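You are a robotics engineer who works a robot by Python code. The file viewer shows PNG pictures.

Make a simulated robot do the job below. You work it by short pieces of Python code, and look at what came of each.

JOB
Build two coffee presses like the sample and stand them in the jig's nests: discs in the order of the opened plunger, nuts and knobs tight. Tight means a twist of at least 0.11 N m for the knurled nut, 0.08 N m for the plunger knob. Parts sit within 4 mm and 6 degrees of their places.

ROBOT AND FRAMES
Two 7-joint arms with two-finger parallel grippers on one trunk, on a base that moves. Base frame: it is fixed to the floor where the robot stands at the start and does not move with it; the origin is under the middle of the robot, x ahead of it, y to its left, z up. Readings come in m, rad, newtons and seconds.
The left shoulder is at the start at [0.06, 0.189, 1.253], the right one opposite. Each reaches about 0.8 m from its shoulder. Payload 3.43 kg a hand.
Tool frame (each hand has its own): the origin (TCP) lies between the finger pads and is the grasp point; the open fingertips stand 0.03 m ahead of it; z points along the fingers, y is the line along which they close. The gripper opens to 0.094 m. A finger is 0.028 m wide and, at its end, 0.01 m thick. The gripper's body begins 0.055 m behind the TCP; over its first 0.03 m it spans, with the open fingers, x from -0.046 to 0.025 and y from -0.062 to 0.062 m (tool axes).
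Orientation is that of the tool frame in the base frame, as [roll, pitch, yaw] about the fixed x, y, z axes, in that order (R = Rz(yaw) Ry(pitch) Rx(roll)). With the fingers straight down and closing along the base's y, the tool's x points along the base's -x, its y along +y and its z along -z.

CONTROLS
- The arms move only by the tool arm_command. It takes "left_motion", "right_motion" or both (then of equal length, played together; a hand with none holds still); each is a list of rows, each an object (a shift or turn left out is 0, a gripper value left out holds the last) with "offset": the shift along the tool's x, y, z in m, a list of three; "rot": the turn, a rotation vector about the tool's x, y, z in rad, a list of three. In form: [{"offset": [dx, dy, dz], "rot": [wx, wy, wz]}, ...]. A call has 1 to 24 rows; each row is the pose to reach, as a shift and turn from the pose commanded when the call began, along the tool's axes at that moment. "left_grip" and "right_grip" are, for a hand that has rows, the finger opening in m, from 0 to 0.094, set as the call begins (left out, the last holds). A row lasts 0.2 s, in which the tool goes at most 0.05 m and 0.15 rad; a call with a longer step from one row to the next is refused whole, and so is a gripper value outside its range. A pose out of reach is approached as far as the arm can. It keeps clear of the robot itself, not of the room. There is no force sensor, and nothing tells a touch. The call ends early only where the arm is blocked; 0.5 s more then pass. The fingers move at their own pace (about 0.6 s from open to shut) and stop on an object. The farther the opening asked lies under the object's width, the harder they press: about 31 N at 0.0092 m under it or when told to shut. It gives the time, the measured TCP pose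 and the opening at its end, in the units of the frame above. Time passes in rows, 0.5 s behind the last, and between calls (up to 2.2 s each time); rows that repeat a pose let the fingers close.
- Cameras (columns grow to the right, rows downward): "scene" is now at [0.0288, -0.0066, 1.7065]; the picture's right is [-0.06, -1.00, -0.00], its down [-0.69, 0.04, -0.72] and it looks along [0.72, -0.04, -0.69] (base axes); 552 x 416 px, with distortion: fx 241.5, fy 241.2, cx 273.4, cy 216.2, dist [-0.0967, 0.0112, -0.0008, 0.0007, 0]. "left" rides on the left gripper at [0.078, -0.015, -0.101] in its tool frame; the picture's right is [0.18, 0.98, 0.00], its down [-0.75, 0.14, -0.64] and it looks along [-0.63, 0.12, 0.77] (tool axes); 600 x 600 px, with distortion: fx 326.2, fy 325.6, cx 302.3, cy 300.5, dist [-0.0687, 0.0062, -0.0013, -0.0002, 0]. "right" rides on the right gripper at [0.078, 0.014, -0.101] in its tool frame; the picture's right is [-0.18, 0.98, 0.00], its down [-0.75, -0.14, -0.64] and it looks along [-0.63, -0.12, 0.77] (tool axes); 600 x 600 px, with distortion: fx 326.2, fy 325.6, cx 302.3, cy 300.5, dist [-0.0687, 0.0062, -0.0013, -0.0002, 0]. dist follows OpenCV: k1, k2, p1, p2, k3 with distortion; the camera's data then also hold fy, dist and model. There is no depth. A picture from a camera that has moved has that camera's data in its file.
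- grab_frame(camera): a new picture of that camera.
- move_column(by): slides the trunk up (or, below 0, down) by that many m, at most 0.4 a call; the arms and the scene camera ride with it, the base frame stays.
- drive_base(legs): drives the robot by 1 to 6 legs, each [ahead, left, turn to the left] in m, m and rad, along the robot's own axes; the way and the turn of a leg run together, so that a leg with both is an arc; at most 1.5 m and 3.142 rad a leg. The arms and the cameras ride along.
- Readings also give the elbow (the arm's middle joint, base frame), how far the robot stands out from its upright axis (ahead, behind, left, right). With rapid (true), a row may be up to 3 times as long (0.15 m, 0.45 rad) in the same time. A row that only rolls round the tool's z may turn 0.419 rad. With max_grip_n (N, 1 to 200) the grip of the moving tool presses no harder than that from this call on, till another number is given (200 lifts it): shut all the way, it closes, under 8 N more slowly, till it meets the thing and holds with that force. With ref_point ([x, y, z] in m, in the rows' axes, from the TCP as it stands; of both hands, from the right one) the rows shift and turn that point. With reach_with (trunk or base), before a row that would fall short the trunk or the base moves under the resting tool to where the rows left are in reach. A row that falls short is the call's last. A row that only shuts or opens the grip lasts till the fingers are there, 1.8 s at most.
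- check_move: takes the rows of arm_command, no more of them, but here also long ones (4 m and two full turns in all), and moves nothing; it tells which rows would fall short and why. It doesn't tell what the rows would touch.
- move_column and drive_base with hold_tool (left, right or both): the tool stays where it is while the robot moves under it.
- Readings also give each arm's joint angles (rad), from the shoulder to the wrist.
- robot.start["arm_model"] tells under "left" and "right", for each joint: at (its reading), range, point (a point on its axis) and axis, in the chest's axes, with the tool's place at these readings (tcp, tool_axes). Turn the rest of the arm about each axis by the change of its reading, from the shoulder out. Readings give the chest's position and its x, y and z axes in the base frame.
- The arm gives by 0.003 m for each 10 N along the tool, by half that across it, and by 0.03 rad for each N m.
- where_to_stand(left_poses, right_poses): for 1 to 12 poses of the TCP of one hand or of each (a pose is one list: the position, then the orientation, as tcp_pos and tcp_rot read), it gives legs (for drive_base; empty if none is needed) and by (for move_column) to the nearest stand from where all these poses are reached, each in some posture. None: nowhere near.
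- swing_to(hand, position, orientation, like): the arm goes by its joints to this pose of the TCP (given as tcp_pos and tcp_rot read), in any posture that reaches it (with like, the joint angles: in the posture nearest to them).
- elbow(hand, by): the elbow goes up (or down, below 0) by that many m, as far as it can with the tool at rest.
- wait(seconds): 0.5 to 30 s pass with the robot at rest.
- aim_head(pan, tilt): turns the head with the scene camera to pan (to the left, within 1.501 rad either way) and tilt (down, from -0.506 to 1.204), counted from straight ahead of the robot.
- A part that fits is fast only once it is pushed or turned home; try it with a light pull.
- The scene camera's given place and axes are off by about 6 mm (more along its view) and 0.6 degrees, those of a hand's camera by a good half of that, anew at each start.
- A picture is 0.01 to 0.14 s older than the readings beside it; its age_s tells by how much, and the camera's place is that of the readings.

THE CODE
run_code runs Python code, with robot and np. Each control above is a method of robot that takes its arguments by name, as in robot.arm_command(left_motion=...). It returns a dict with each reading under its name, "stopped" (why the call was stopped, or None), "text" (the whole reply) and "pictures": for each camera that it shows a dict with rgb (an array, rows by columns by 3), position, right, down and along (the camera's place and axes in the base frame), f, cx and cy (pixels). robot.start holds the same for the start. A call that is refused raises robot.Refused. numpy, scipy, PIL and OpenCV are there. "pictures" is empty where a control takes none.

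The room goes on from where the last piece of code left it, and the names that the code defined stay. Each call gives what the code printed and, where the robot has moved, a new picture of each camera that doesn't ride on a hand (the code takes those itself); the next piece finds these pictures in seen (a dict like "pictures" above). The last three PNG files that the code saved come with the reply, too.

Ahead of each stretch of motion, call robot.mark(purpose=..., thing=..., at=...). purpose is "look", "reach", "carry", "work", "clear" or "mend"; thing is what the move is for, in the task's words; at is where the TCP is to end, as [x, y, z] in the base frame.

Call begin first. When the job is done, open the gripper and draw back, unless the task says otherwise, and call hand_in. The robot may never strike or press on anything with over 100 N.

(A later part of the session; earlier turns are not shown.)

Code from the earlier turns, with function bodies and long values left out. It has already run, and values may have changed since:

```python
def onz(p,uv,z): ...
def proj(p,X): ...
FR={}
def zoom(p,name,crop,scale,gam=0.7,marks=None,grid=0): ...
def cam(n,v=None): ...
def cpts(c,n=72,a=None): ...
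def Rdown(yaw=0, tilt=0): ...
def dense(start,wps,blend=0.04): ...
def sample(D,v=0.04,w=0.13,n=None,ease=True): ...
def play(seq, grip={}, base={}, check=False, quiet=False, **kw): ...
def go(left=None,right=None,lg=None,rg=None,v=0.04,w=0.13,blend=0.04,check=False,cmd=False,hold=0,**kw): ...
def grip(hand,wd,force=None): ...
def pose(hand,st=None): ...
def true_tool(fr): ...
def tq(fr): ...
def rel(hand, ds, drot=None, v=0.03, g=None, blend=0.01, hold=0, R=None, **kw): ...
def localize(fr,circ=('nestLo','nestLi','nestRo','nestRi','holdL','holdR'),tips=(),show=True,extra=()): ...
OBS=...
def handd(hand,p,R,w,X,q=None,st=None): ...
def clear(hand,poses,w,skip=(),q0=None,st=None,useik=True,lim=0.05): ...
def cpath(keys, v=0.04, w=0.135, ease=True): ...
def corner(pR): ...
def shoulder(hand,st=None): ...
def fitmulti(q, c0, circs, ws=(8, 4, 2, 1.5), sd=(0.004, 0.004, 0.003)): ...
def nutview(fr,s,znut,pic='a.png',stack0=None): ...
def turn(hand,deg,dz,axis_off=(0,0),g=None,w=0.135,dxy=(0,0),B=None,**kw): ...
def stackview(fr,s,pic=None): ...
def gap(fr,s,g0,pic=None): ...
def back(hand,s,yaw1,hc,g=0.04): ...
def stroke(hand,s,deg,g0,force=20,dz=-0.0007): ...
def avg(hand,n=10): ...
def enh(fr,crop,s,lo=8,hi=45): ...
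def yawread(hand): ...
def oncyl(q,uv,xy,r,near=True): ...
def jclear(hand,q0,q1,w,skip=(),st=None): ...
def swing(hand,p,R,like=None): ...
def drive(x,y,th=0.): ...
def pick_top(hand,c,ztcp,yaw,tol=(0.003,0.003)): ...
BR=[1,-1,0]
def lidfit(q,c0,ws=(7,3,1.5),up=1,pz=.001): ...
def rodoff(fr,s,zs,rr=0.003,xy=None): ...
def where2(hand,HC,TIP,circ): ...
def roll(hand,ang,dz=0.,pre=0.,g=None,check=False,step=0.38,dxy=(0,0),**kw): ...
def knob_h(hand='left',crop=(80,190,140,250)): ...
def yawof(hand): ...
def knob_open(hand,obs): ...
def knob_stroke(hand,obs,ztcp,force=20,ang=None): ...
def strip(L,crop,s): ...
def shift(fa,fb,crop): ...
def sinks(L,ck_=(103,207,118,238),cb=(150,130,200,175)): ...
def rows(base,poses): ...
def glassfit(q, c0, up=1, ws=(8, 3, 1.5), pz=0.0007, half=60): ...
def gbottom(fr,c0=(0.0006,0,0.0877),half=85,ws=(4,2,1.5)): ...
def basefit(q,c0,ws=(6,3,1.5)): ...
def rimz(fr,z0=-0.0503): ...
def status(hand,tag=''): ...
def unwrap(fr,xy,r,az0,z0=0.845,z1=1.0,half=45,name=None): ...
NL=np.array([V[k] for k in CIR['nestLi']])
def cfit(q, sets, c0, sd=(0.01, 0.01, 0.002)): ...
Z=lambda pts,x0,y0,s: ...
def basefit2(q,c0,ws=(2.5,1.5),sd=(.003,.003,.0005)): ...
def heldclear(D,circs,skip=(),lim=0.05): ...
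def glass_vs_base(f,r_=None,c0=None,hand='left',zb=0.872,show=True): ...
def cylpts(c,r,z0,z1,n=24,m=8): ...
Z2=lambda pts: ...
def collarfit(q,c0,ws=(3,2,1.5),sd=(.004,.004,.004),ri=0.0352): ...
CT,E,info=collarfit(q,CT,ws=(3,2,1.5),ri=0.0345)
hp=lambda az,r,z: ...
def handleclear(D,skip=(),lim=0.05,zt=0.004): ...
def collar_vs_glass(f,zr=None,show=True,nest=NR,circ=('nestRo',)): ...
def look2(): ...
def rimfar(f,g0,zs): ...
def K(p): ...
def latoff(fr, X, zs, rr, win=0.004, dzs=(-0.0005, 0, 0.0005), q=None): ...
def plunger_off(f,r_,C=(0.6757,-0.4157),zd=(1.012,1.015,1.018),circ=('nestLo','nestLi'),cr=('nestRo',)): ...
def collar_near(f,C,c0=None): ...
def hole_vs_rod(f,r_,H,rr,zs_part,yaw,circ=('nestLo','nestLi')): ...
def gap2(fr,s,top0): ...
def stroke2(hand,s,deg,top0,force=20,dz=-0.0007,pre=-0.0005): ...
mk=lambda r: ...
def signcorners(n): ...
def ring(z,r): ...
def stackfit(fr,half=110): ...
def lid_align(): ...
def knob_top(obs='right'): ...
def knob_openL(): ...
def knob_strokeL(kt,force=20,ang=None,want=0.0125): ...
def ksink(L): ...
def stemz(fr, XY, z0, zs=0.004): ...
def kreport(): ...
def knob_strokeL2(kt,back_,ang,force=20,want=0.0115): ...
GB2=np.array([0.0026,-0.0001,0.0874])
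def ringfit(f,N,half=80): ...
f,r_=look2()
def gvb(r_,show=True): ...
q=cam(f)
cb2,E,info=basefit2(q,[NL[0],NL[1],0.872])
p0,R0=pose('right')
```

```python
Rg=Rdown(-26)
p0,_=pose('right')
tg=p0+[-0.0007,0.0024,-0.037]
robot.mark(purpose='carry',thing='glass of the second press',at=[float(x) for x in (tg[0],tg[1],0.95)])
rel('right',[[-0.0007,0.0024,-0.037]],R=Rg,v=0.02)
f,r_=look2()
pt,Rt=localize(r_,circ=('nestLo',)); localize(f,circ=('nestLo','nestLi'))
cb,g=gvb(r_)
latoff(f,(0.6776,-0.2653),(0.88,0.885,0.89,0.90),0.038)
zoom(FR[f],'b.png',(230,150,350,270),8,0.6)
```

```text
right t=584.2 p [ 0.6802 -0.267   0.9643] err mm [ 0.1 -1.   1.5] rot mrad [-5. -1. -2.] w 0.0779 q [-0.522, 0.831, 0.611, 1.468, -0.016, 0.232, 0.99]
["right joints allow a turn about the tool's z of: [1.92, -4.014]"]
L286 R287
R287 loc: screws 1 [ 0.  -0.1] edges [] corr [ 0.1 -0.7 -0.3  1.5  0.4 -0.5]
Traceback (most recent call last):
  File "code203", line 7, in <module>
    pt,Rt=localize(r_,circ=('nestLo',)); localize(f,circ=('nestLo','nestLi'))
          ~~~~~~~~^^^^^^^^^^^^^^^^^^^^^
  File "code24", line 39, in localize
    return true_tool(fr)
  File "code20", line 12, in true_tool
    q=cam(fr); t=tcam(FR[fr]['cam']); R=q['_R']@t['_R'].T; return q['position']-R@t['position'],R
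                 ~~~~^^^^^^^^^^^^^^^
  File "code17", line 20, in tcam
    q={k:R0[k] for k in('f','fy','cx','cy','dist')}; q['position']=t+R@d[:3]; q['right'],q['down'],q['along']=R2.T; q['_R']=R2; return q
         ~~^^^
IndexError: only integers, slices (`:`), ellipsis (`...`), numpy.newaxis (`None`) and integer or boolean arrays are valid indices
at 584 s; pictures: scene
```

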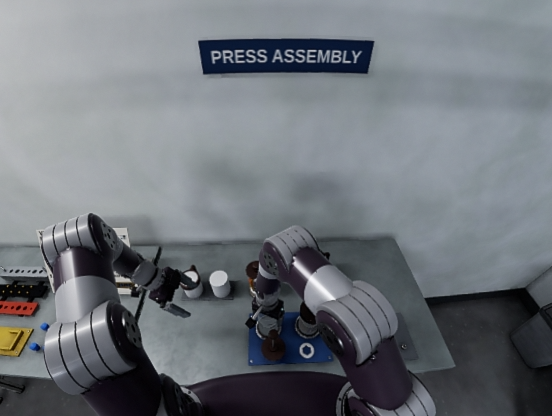

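```python
import types
users=[n for n,fn in list(globals().items()) if isinstance(fn,types.FunctionType) and 'R0' in fn.__code__.co_names]
print(users)
R0=dict(FR['R285'])
pt,Rt=localize(r_,circ=('nestLo',)); localize(f,circ=('nestLo','nestLi'))
cb,g=gvb(r_)
latoff(f,(0.6776,-0.2653),(0.88,0.885,0.89,0.90),0.038)
zoom(FR[f],'b.png',(230,150,350,270),8,0.6)
```

```text
['tcam']
R287 loc: screws 1 [ 0.  -0.1] edges [] corr [ 0.1 -0.7 -0.3  1.5  0.4 -0.5]
L286 loc: screws 2 [-0.1 -0.4 -0.1  0.2] edges [8, 33] corr [ 1.  -0.  -0.3  0.8  3.2  3.1]
base [ 0.678  -0.2665  0.872 ] [(19, 0.72), (33, -0.05)] gb tool [ 0.0026 -0.0004  0.0874] [(29, -0.04)] glass bottom [ 0.6771 -0.266   0.8765] base-glass mm [ 1.  -0.5 -4.5]
L286 n [ 1. -0.] z,off,r: [[0.88, 0.95, 38.754], [0.885, -0.05, 38.151], [0.89, -0.4, 37.899], [0.9, -0.4, 38.0]]
at 584 s; pictures: a.png, b.png
```

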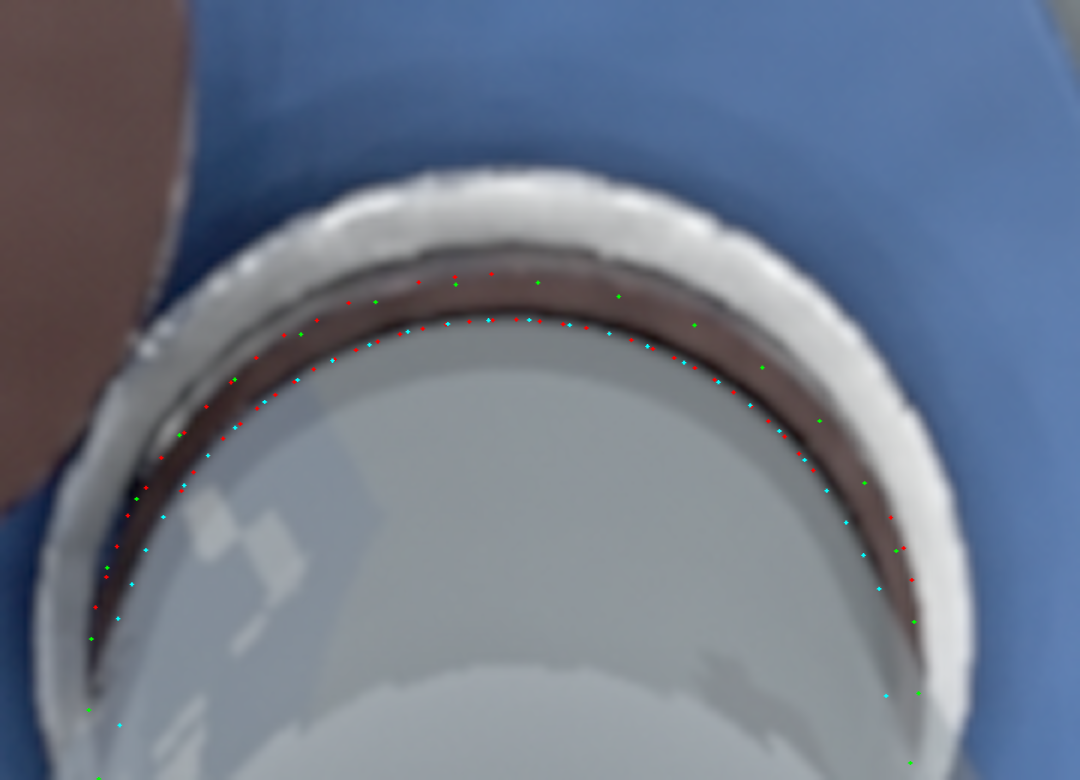

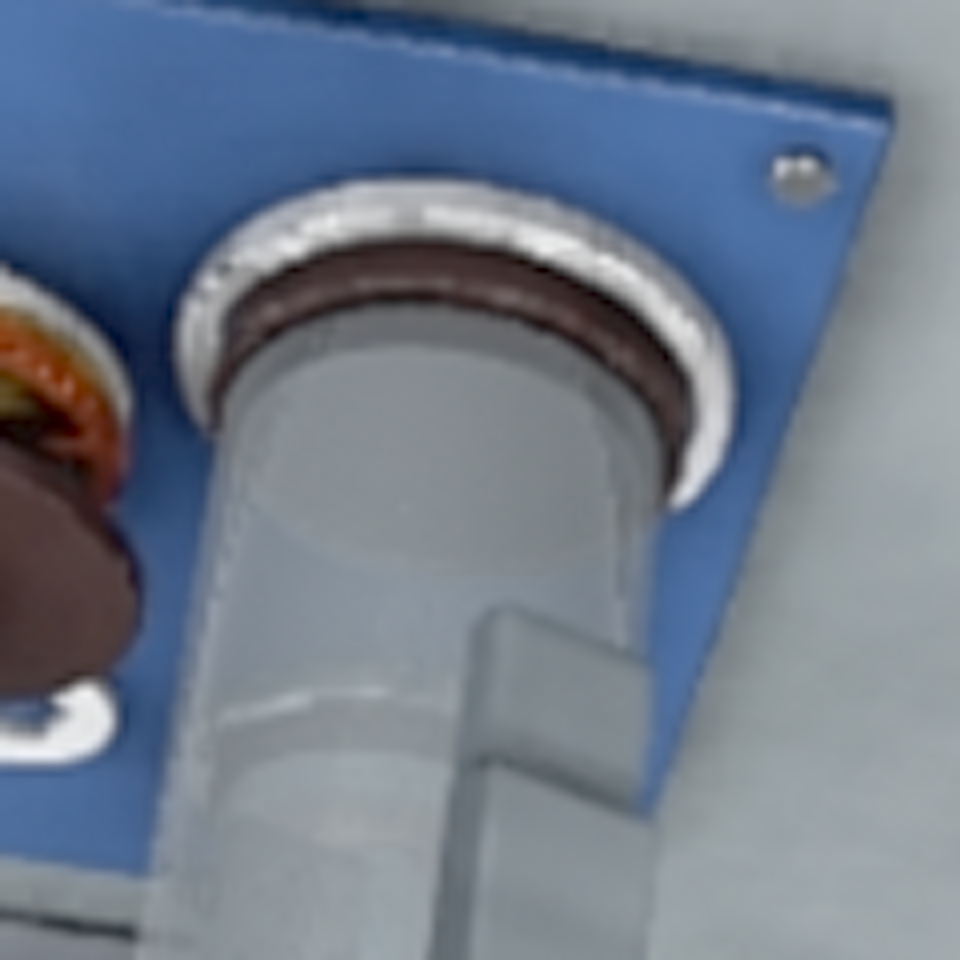

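```python
def gvb(r_,show=True):
    q=cam(r_); q['rgb']=FR[r_]['avg']; pt,Rt=true_tool(r_)
    cb,E,info=fitmulti(q,[NL[0],NL[1],0.872],[(0,.0414,'near',70,-1,BR,.7)],ws=(3,2,1.5),sd=(.002,.002,.0002))
    gb,E2,info2=gbottom(r_,GB2)
    g=pt+Rt@gb
    print('base',cb,info,'gb tool',gb,info2,'glass bottom',g,'base-glass mm',np.round((cb-g)*1e3,1))
    if show: zoom(FR[r_],'a.png',(225,70,405,200),6,0.6,marks=[(E,(255,0,0)),(E2,(0,255,255))])
    return cb,g
cb,g=gvb(r_)
rel('right',[[0.0003,0.0006,-0.004],[0.0003,0.0006,-0.0165]],R=Rg,v=0.004,blend=0.002)
f,r_=look2()
pt,Rt=localize(r_,circ=('nestLo',)); localize(f,circ=('nestLo','nestLi'))
cb,g=gvb(r_)
latoff(f,(0.6776,-0.2653),(0.885,0.89,0.90),0.038)
zoom(FR[f],'b.png',(230,150,350,270),8,0.6)
```

```text
base [ 0.6777 -0.2654  0.872 ] [(33, -0.02)] gb tool [ 0.0026 -0.0004  0.0874] [(29, -0.04)] glass bottom [ 0.6771 -0.266   0.8765] base-glass mm [ 0.6  0.6 -4.6]
right t=585.6 p [ 0.6807 -0.2658  0.9497] err mm [0.2 0.6 1.9] rot mrad [-4. -5. -2.] w 0.0779 q [-0.525, 0.878, 0.609, 1.431, -0.024, 0.223, 1.002]
["right joints allow a turn about the tool's z of: [1.92, -4.014]"]
L288 R289
R289 loc: screws 1 [ 0. -0.] edges [] corr [ 0.4 -0.5 -0.3  1.   1.  -0.1]
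L288 loc: screws 2 [-0.  -0.3 -0.1  0.5] edges [9, 32] corr [ 1.   0.3  0.1 -0.7  2.8  3.7]
base [ 0.6785 -0.2646  0.872 ] [(33, -0.1)] gb tool [ 0.0008 -0.0012  0.0874] [(24, 0.09)] glass bottom [ 0.6797 -0.266   0.8622] base-glass mm [-1.2  1.4  9.8]
L288 n [ 1. -0.] z,off,r: [[0.885, 0.05, 37.648], [0.89, 0.65, 37.749], [0.9, 1.6, 38.905]]
at 586 s; pictures: scene, a.png, b.png
```

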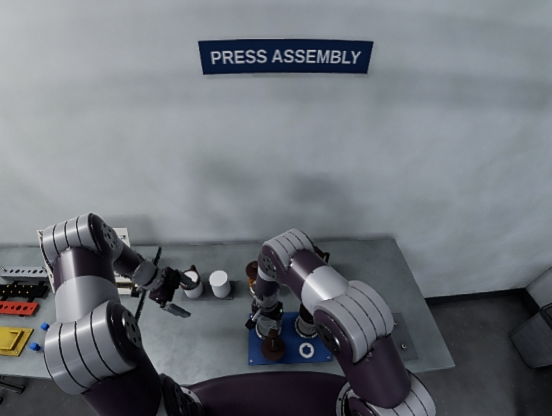

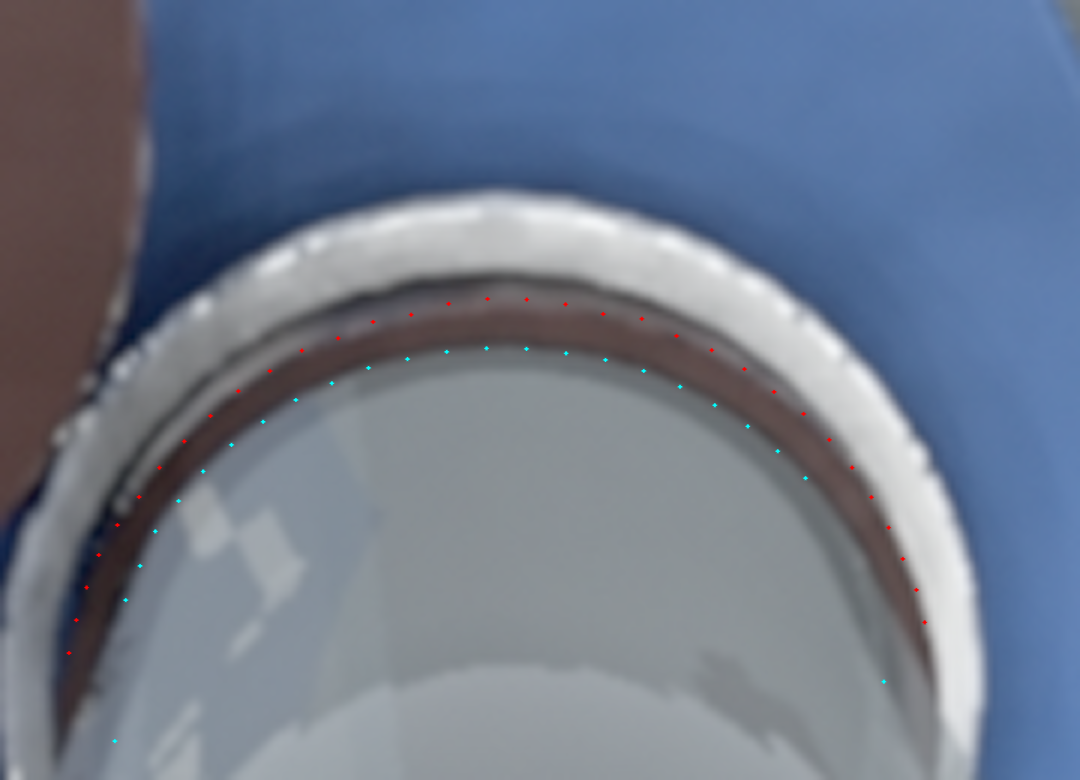

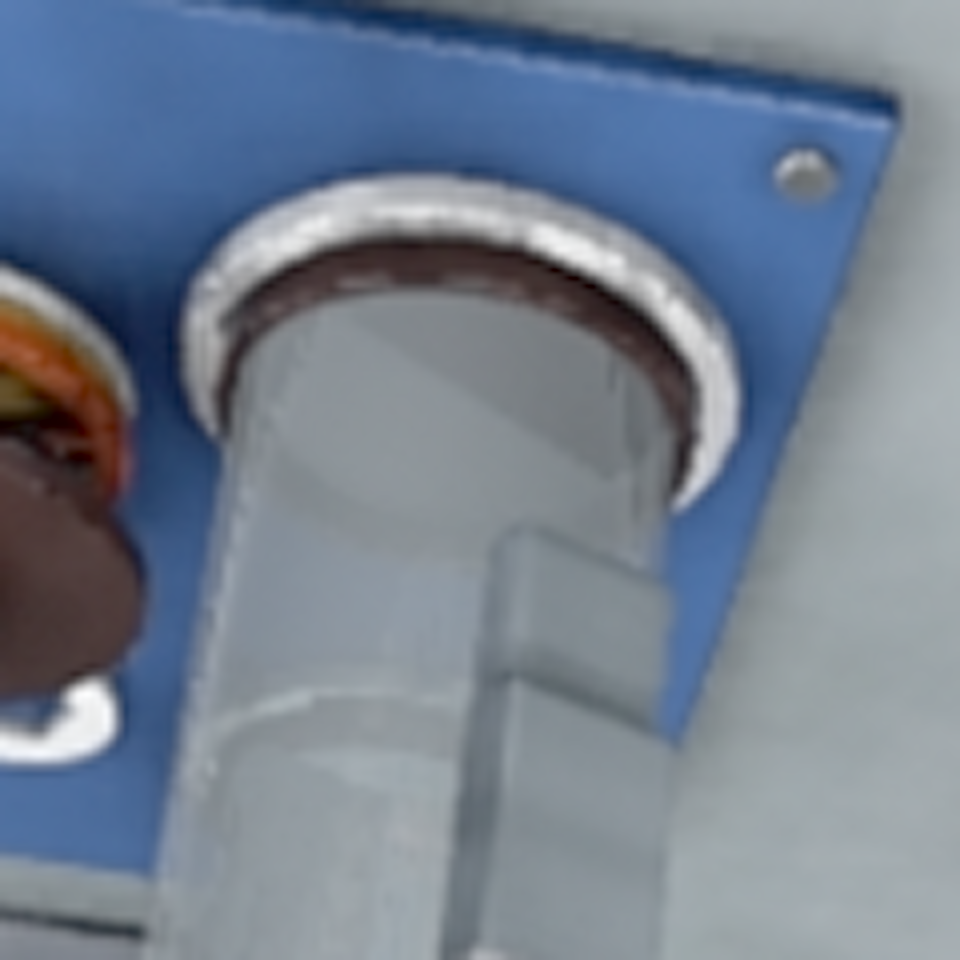

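```python
CL=np.array([0.678,-0.2653])
OBS['glassL']=cylpts(CL,0.038,0.872,1.0003,n=36,m=10)
pr,Rr=pose('right'); pl,Rl=pose('left')
wr=[(np.array([pr[0],pr[1],1.075]),Rg),(np.array([0.665,-0.33,1.135]),Rdown(0,5)),(np.array([0.60,-0.58,1.125]),Rdown(80,31))]
wl=[(np.array([0.79,0.03,1.10]),Rdown(-40,12)),(np.array([0.8527,0.0463,1.06]),Rdown(-1)),(np.array([0.8527,0.0463,1.005]),Rdown(-1))]
Dr=dense((pr,Rr),wr,0.03); Dl=dense((pl,Rl),wl,0.04)
n=len(sample(Dr)); print(n,len(sample(Dl)))
clear('right',sample(Dr),0.094); clear('left',sample(Dl,n=n),0.094)
go(left=wl,right=wr,blend=0.03,check=True)
```

```text
19 15
{'rodL': (0.035, 'body', 0), 'pressR': (0.037, 'body', 0), 'lidL': (0.041, 'finger', 0), 'glassL': (0.008, 'finger', 0)} ik err 0.0000
 q min [-0.52 -0.11  0.48  1.48 -0.09  0.16 -2.72] max [0.79 0.82 0.96 2.08 1.   0.81 0.99] end [ 0.79  0.28  0.73  1.76  0.62  0.81 -2.72]
{'peg1': (0.037, 'finger', 18), 'peg2': (0.025, 'finger', 18)} ik err 0.0000
 q min [ 0.23  0.51  0.06  1.14 -0.    0.49 -2.57] max [ 0.47  1.24  0.62  1.6   0.68  0.82 -0.25] end [ 0.23  1.24  0.06  1.14 -0.    0.7  -0.25]
check: 19 rows every row is in reach
at 586 s; pictures: scene
```

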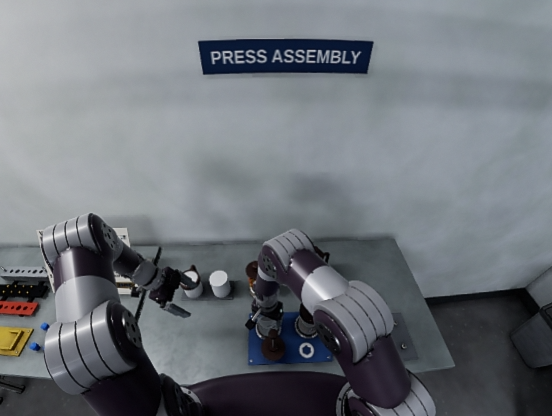

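```python
robot.mark(purpose='clear',thing='glass of the second press',at=[0.60,-0.58,1.125])
grip('right',0.094)
pr,Rr=pose('right')
wr=[(np.array([pr[0],pr[1],1.075]),Rg),(np.array([0.665,-0.33,1.135]),Rdown(0,5)),(np.array([0.60,-0.58,1.125]),Rdown(73,31))]
robot.mark(purpose='reach',thing='collar with handle of the second press',at=[0.8527,0.0463,1.005])
go(left=wl,right=wr,lg=0.094,blend=0.03,v=0.036)
f,r_=look2()
zoom(FR[f],'a.png',(0,0,600,600),1.7,0.7,grid=50); zoom(FR[r_],'b.png',(0,0,600,600),1.7,0.7,grid=50)
```

```text
right grip -> 0.094 p [ 0.6803 -0.2662  0.9477] None
left t=591.3 p [0.8537 0.0466 1.0053] err mm [1.  0.3 0.3] rot mrad [ 3. -2.  3.] w 0.0922 q [0.241, 1.187, 0.188, 1.049, 0.0, 0.714, -0.255]
right t=591.3 p [ 0.6026 -0.5805  1.1255] err mm [ 2.6 -0.5  0.5] rot mrad [ 2.  4. -1.] w 0.094 q [0.808, 0.049, 1.087, 1.555, 0.639, 0.852, -2.609]
["left joints allow a turn about the tool's z of: [2.618, -3.142]", "right joints allow a turn about the tool's z of: [5.76, -0.524]"]
L290 R291
at 591 s; pictures: scene, a.png, b.png
```

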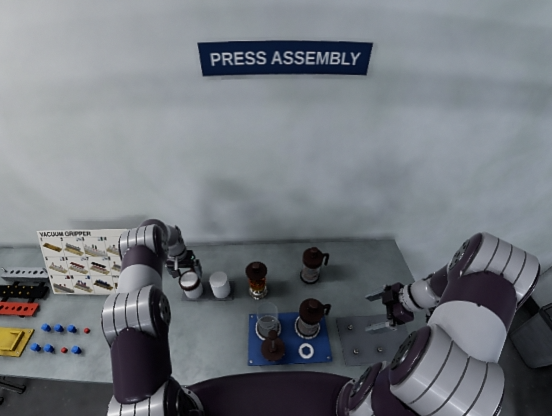

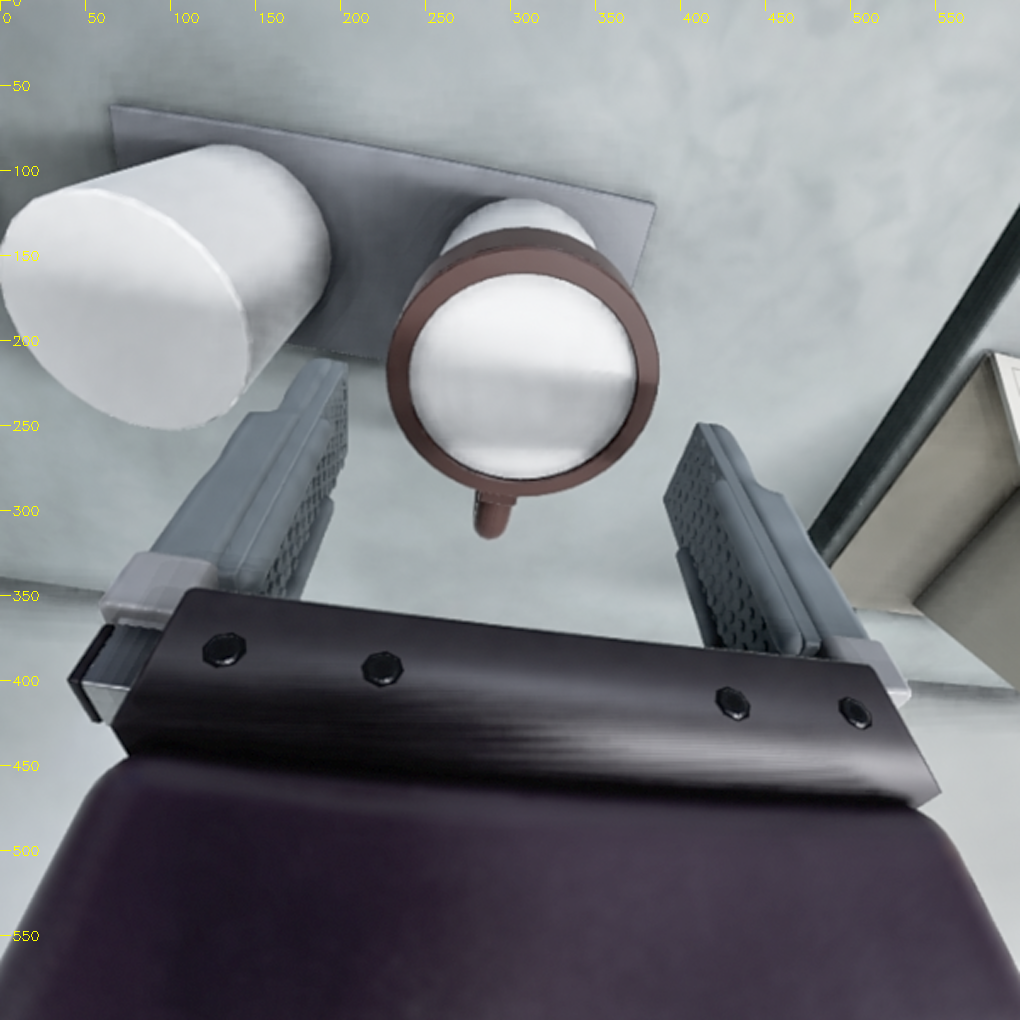

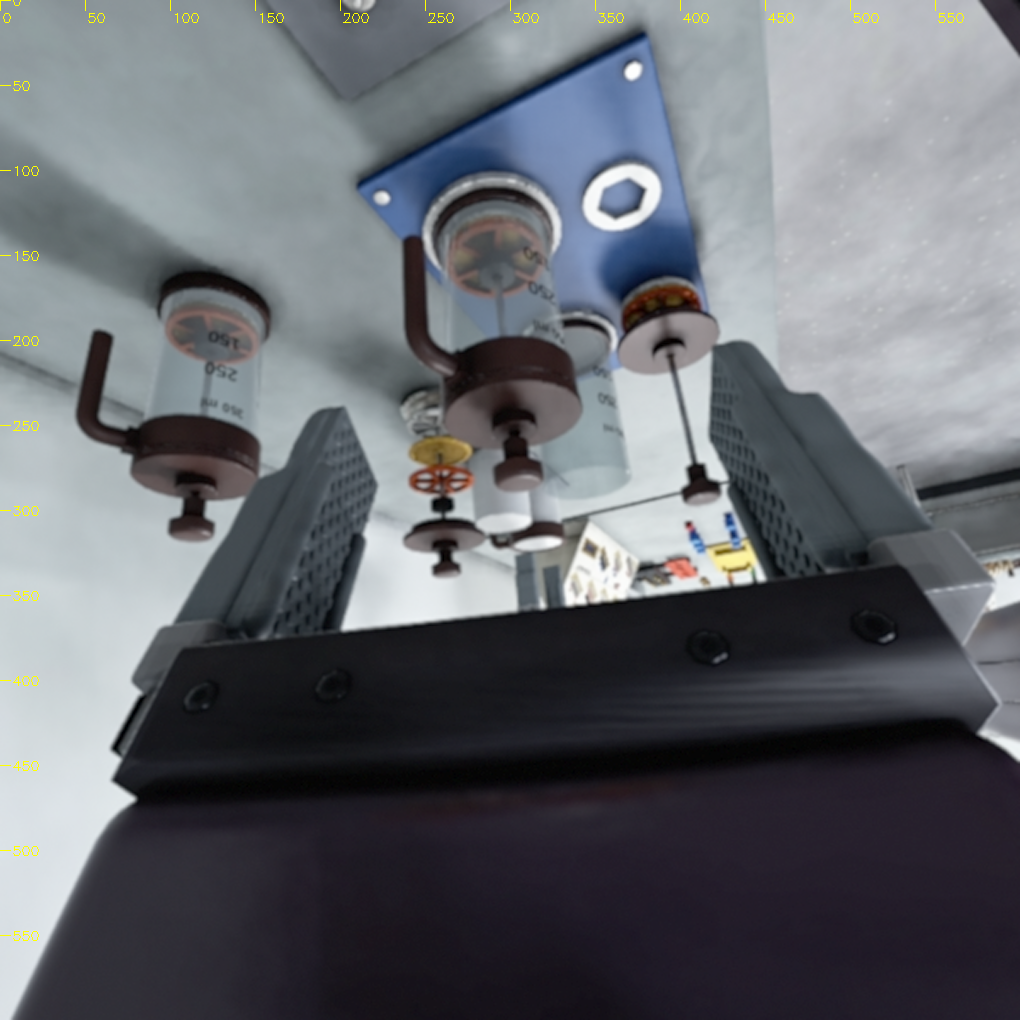

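```python
q=cam(f); q['rgb']=FR[f]['avg']; pt,Rt=true_tool(f)
cc,E,info=collarfit(q,[0.8527,0.0463,0.951],ws=(6,3,1.5),ri=0.0345); print(cc,info,'tool',pt,(cc-pt)@Rt)
for uv,z in (((291,293),0.943),((288,312),0.93)):
    X_=onz(q,uv,z); print(X_,np.degrees(np.arctan2(X_[1]-cc[1],X_[0]-cc[0])))
zoom(FR[f],'a.png',(200,100,420,330),4.5,0.7,marks=[(E,(255,0,0))],grid=20)
```

```text
[0.8518 0.0474 0.9515] [(29, 0.06), (33, -0.04)] tool [0.8537 0.0466 1.0053] [0.0019 0.0007 0.0537]
[0.9017 0.0463 0.943 ] -1.3228995396345518
[0.9296 0.0479 0.93  ] 0.364437031611431
at 591 s; pictures: a.png
```

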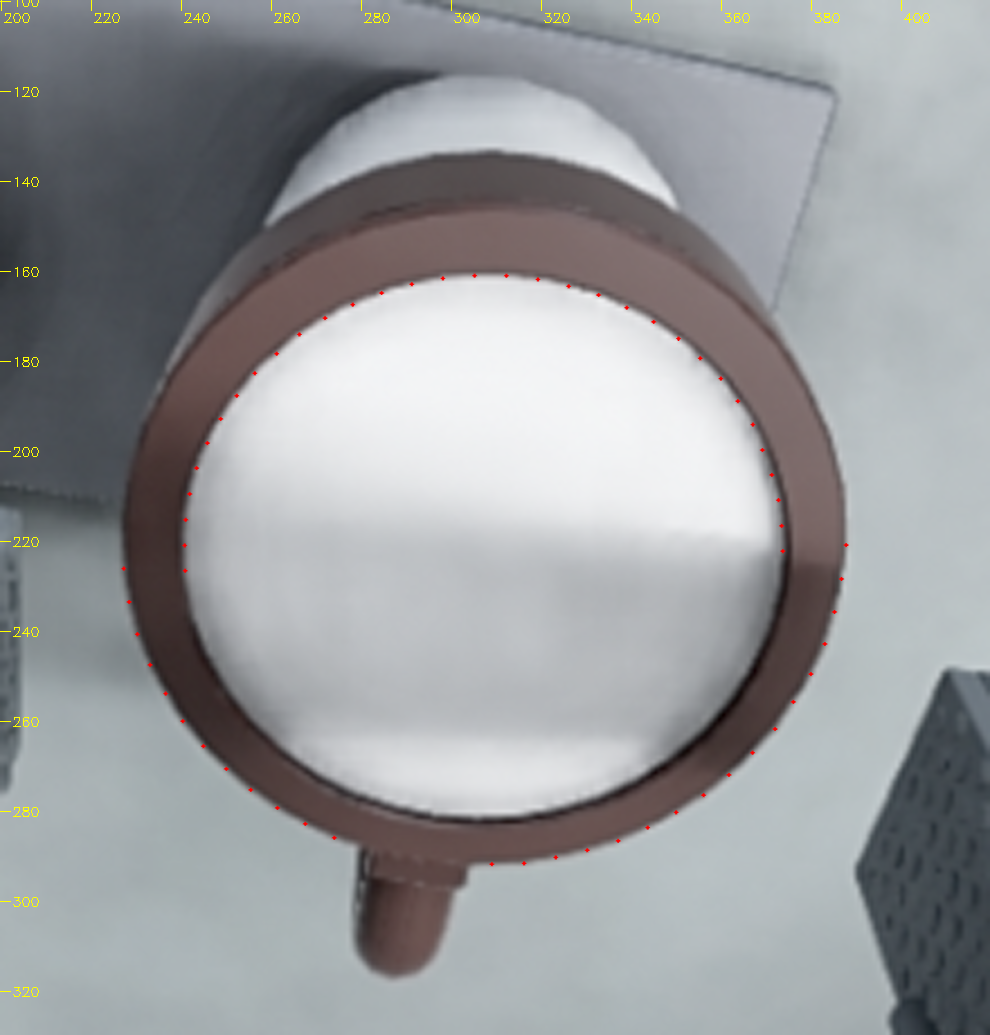

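```python
Rc_=Rdown(-1)
robot.mark(purpose='reach',thing='collar with handle of the second press',at=[0.852,0.0473,0.9555])
p0,_=pose('left')
d=np.array([0.852,0.0473,0.9555])-p0
rel('left',[[d[0],d[1],-0.018],d],R=Rc_,v=0.018)
f=avg('left',5); FR[f]['rgb']=FR[f]['avg'].round().astype(np.uint8)
q=tq(f); ct,E,info=collarfit(q,CT,ws=(6,3,1.5),ri=0.0345); print(ct,info)
zoom(FR[f],'a.png',(140,120,480,400),3,0.7,marks=[(E,(255,0,0))],grid=20)
```

```text
left t=592.6 p [0.8496 0.049  0.9549] err mm [-2.4  1.7 -0.6] rot mrad [1. 0. 4.] w 0.0922 q [0.244, 1.323, 0.187, 0.955, 0.0, 0.675, -0.26]
["left joints allow a turn about the tool's z of: [2.618, -3.142]"]
[-0.0014 -0.0006  0.004 ] [(26, 0.06), (33, -0.03)]
at 593 s; pictures: scene, a.png
```

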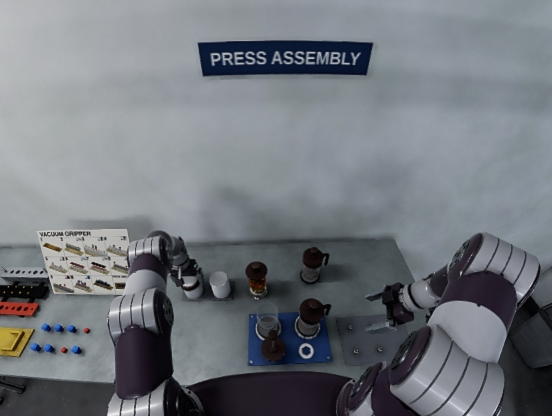

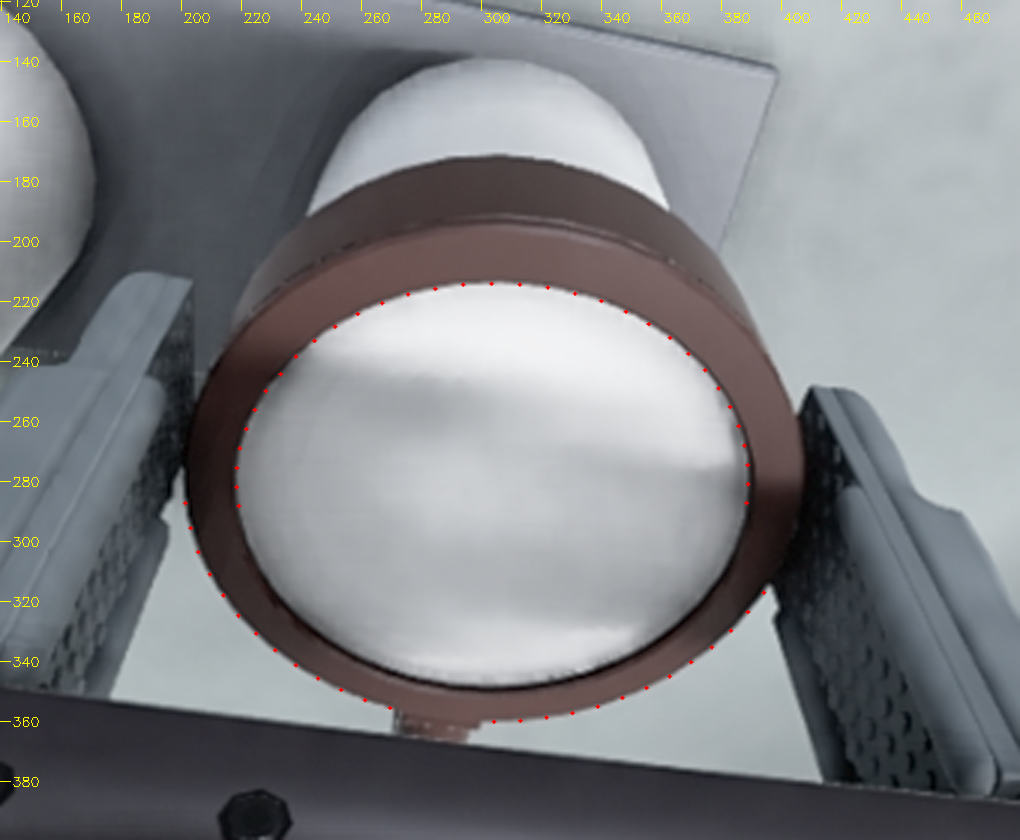

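```python
robot.mark(purpose='reach',thing='collar with handle of the second press',at=[0.85,0.049,0.955])
grip('left',0.0,200)
f=avg('left',5); FR[f]['rgb']=FR[f]['avg'].round().astype(np.uint8)
q=tq(f); CT2,E,info=collarfit(q,CT,ws=(6,3,1.5),ri=0.0345); print(CT2,info)
zoom(FR[f],'a.png',(140,120,480,400),3,0.7,marks=[(E,(255,0,0))],grid=20)
pl,Rl=pose('left'); Rp=Rdown(-74)
tgt=np.array([CL[0],CL[1],0])-Rp@np.array([CT2[0],CT2[1],0])
wl=[(pl+[0,0,0.11],Rc_),(np.array([0.79,0.0,1.14]),Rdown(-20)),(np.array([0.69,-0.20,1.14]),Rdown(-68)),(tgt+[0,0,1.12],Rp),(tgt+[0,0,1.042],Rp)]
Dl=sample(dense((pl,Rl),wl+[(tgt+[0,0,1.005],Rp)],0.03),0.02)
clear('left',Dl,0.094,skip=('peg2',)); heldclear(Dl,[(0.004,0.03,0.042)],skip=('peg2','glassL')); handleclear(Dl,skip=('peg2',))
go(left=wl,blend=0.03,check=True)
```

```text
left grip -> 0.0828 p [0.8501 0.0481 0.957 ] None
[-0.0006 -0.0002  0.0054] [(24, 0.01), (33, 0.0)]
{'rodL': (0.009, 'finger', 28), 'peg1': (0.021, 'finger', 0), 'glassL': (0.009, 'finger', 31)} ik err 0.0000
 q min [-0.53  0.52  0.07  1.   -0.    0.23 -0.81] max [ 0.24  1.31  0.3   1.96 -0.    0.74 -0.26] end [-0.53  0.88  0.3   1.73 -0.    0.23 -0.76]
held {'rodL': (0.035, 29), 'peg1': (0.042, 0)}
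handle {'opened': (0.044, 17), 'pressR': (0.032, 26), 'glassL': (-0.004, 30)}
check: 17 rows every row is in reach
at 594 s; pictures: scene, a.png
```

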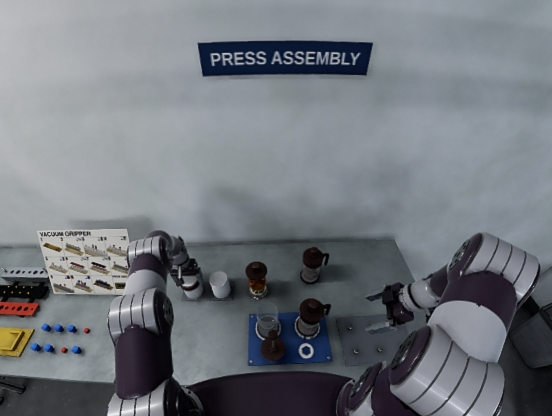

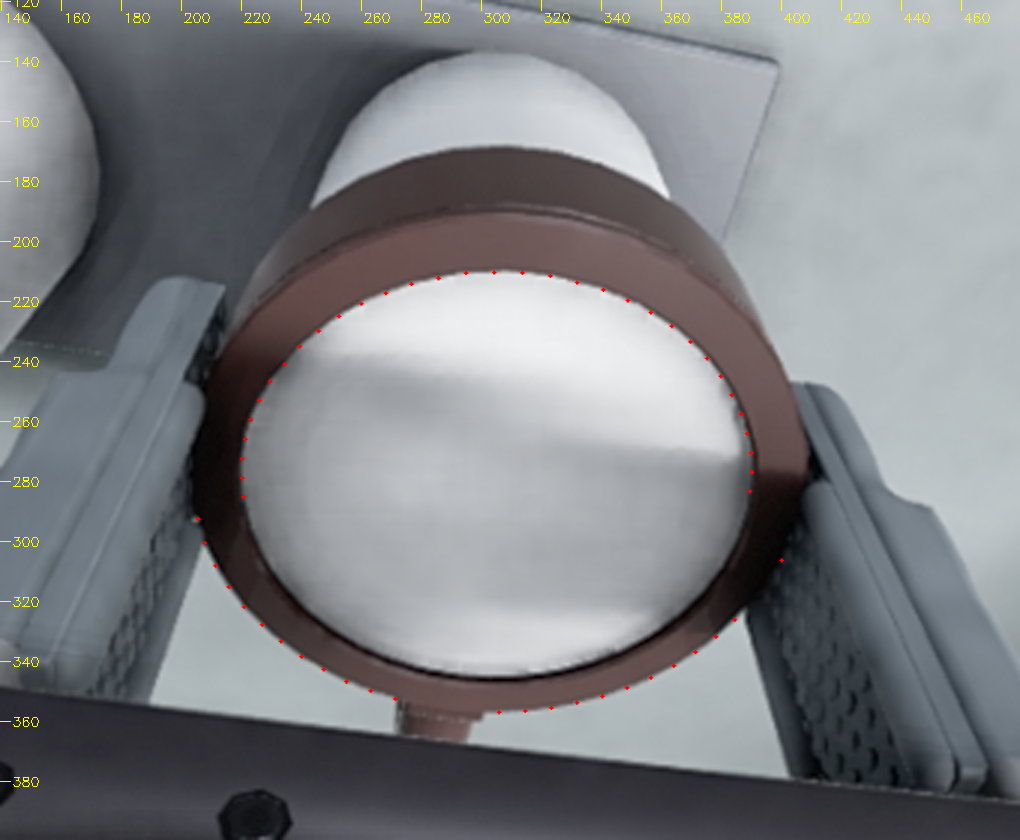

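```python
robot.mark(purpose='carry',thing='collar with handle of the second press',at=[float(tgt[0]),float(tgt[1]),1.0075])
B=(pl,Rl)
s1=[(pl+[0,0,z_],Rl) for z_ in (0.005,0.013,0.024,0.04)]
s2=sample(dense(s1[-1],wl,0.03),0.038,0.13,ease=True)
# slow the last rows over the glass
seq=s1+s2
print(len(seq))
play({'left':seq},{},{'left':B})
f,r_=look2()
zoom(FR[f],'b.png',(0,0,600,600),1.7,0.7,grid=50)
zoom(FR[r_],'c.png',(240,180,440,380),5,0.7,grid=20)
localize(f,circ=('nestLo',))
CT=CT2.copy()
g,cb=collar_vs_glass(f,nest=CL)
```

```text
20
left t=598.8 p [ 0.6791 -0.2665  1.0396] err mm [ 1.1 -1.8 -2.4] rot mrad [ 4.  2. -3.] w 0.0828 q [-0.529, 0.672, 0.497, 1.651, -0.007, 0.325, -0.759]
["left joints allow a turn about the tool's z of: [2.269, -3.665]"]
L294 R295
L294 loc: screws 2 [-0.   0.1  0.1 -0. ] edges [] corr [ 0.5  0.2 -0.4 -0.5  1.1 -0.1]
collar top [-0.0005 -0.0002  0.0053] [(27, -0.03), (26, 0.01)] bottom [-0.0009 -0.0001  0.0301] [(33, 0.0), (28, -0.01)] 
rim prior [ 0.0012 -0.0014  0.0398] fit [-0.0014 -0.0003  0.0446] [(32, -0.14), (33, 0.07)] world rim [ 0.6797 -0.2674  0.9954] 
rim-collar bottom world mm [ -0.   -0.4 -14.5]
at 599 s; pictures: scene, b.png, c.png, a.png
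```

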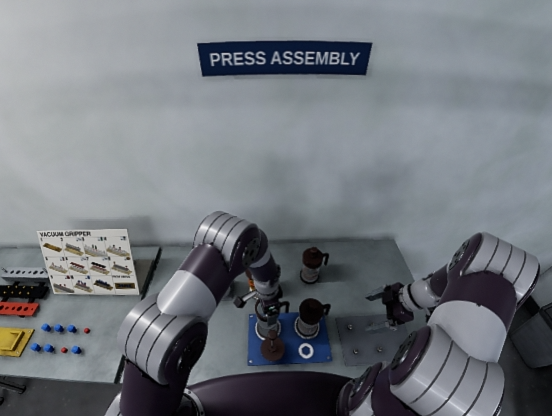

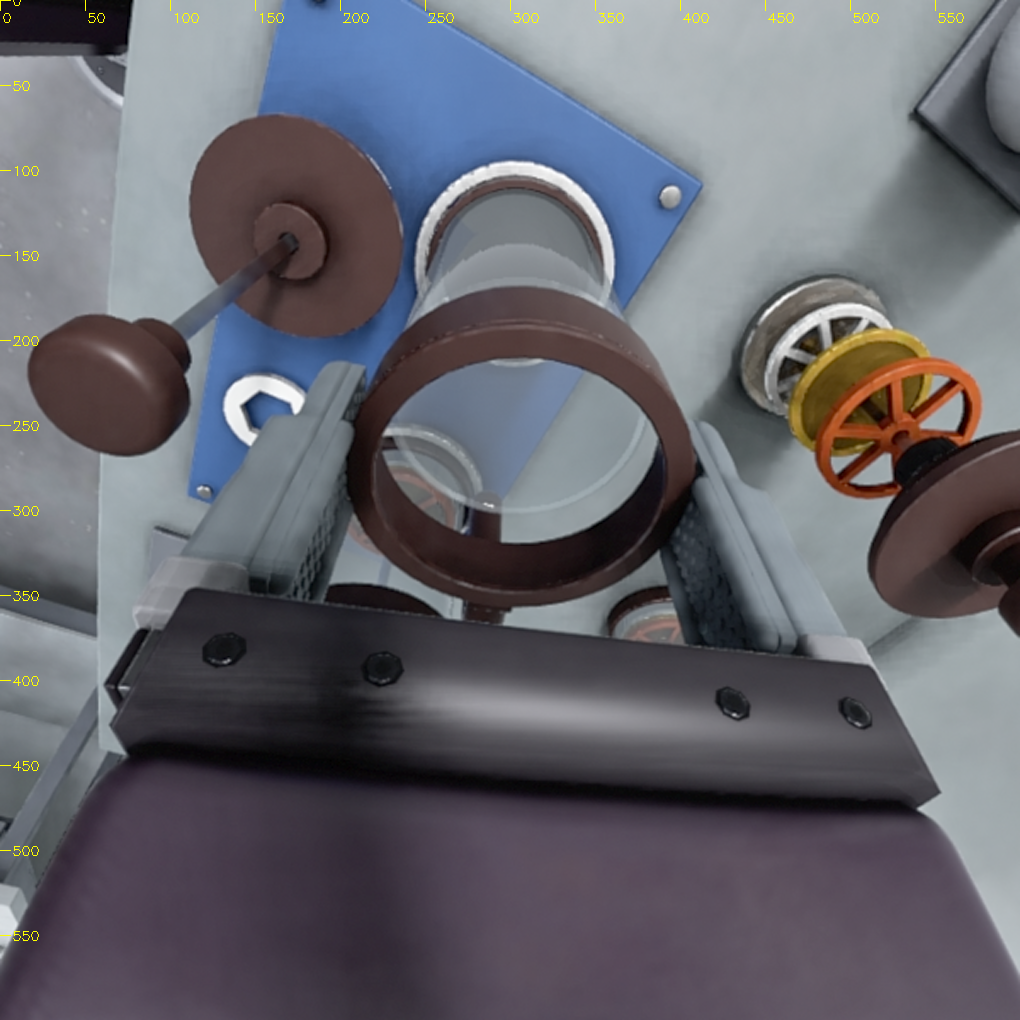

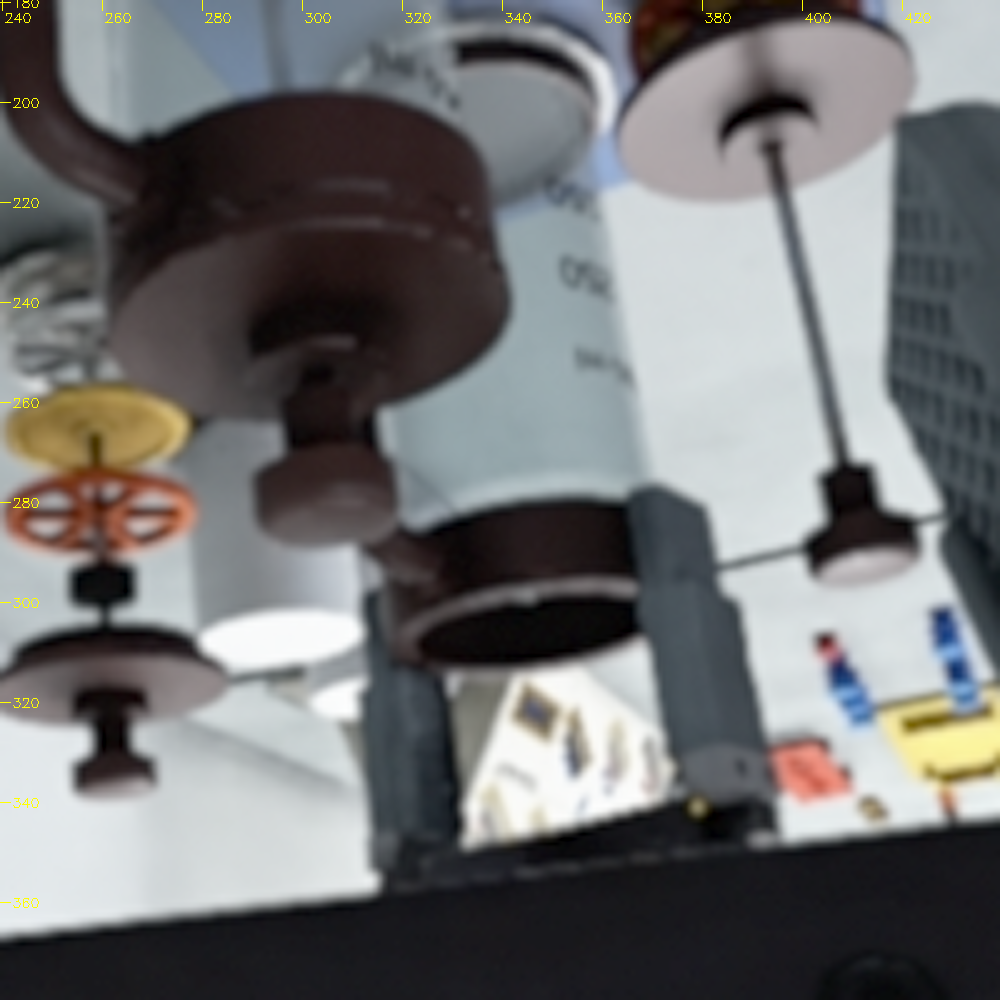

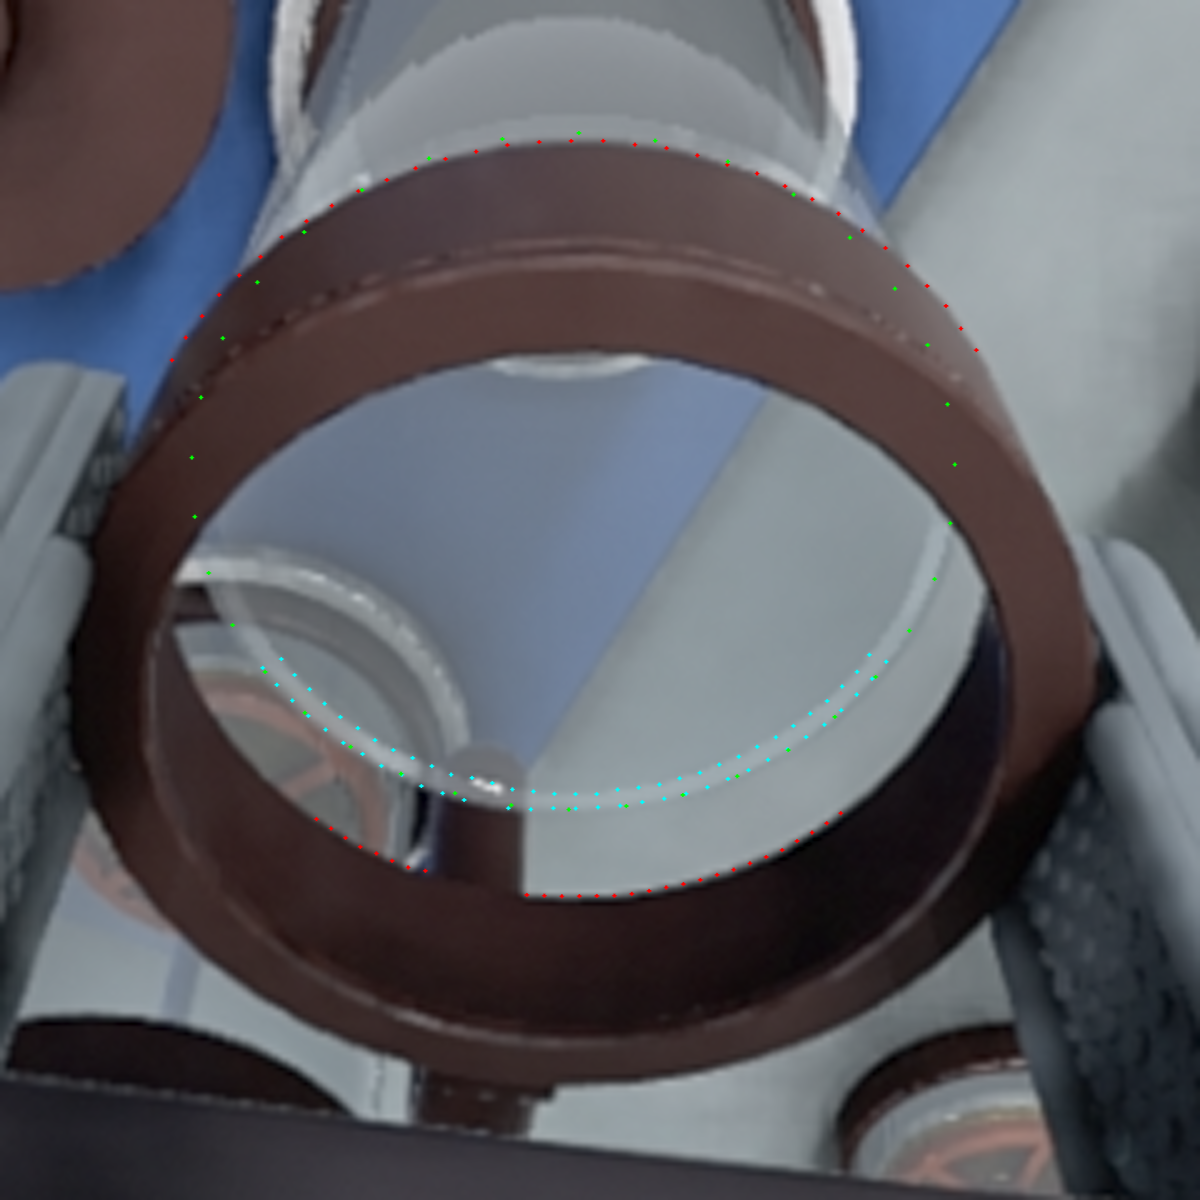

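```python
pt,Rt=true_tool(f); print(pt)
g0=(np.array([CL[0],CL[1],1.0003])-pt)@Rt
q=tq(f); q['rgb']=FR[f]['avg']
for z in (g0[2]-0.001,g0[2],g0[2]+0.002):
    g2,E2,i2=fitmulti(q,[0.002,-0.0003,z],[(0,.0377,'far',70,-1,None,1.5),(0,.0353,'far',70,1,None,1.5),(0,.0377,'near',35,1,None,1.5)],ws=(4,3,1.5),sd=(.003,.003,.00002)); print('z',z,g2,i2,'world',pt+Rt@g2,'rim-collar',np.round(Rt@(g2-cb)*1e3,1))
g3,E2,i2=fitmulti(q,[0.002,-0.0003,g0[2]],[(0,.0377,'far',70,-1,None,1.5),(0,.0353,'far',70,1,None,1.5),(0,.0377,'near',35,1,None,1.5)],ws=(4,3,1.5),sd=(.003,.003,.003)); print(g3,i2,pt+Rt@g3)
zoom(q,'a.png',(190,140,430,380),5,0.7,marks=[(E2,(0,255,255))])
```

```text
[ 0.6797 -0.2662  1.0401]
z 0.03875601581032358 [ 0.0034 -0.0011  0.0388] [(31, -0.12), (33, -0.16), (8, -0.31)] world [ 0.6777 -0.2631  1.0013] rim-collar [-2.1  3.9 -8.6]
z 0.03975601581032358 [ 0.0026 -0.001   0.0398] [(32, 0.03), (33, 0.05), (7, 0.61)] world [ 0.678  -0.2638  1.0003] rim-collar [-1.8  3.2 -9.6]
z 0.04175601581032358 [ 0.0008 -0.0007  0.0418] [(33, -0.08), (33, -0.01), (3, -1.3)] world [ 0.6788 -0.2654  0.9983] rim-collar [ -1.    1.6 -11.6]
[-0.0014 -0.0003  0.0443] [(33, 0.03), (33, -0.01), (27, 0.01)] [ 0.6798 -0.2675  0.9958]
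at 599 s; pictures: a.png
```

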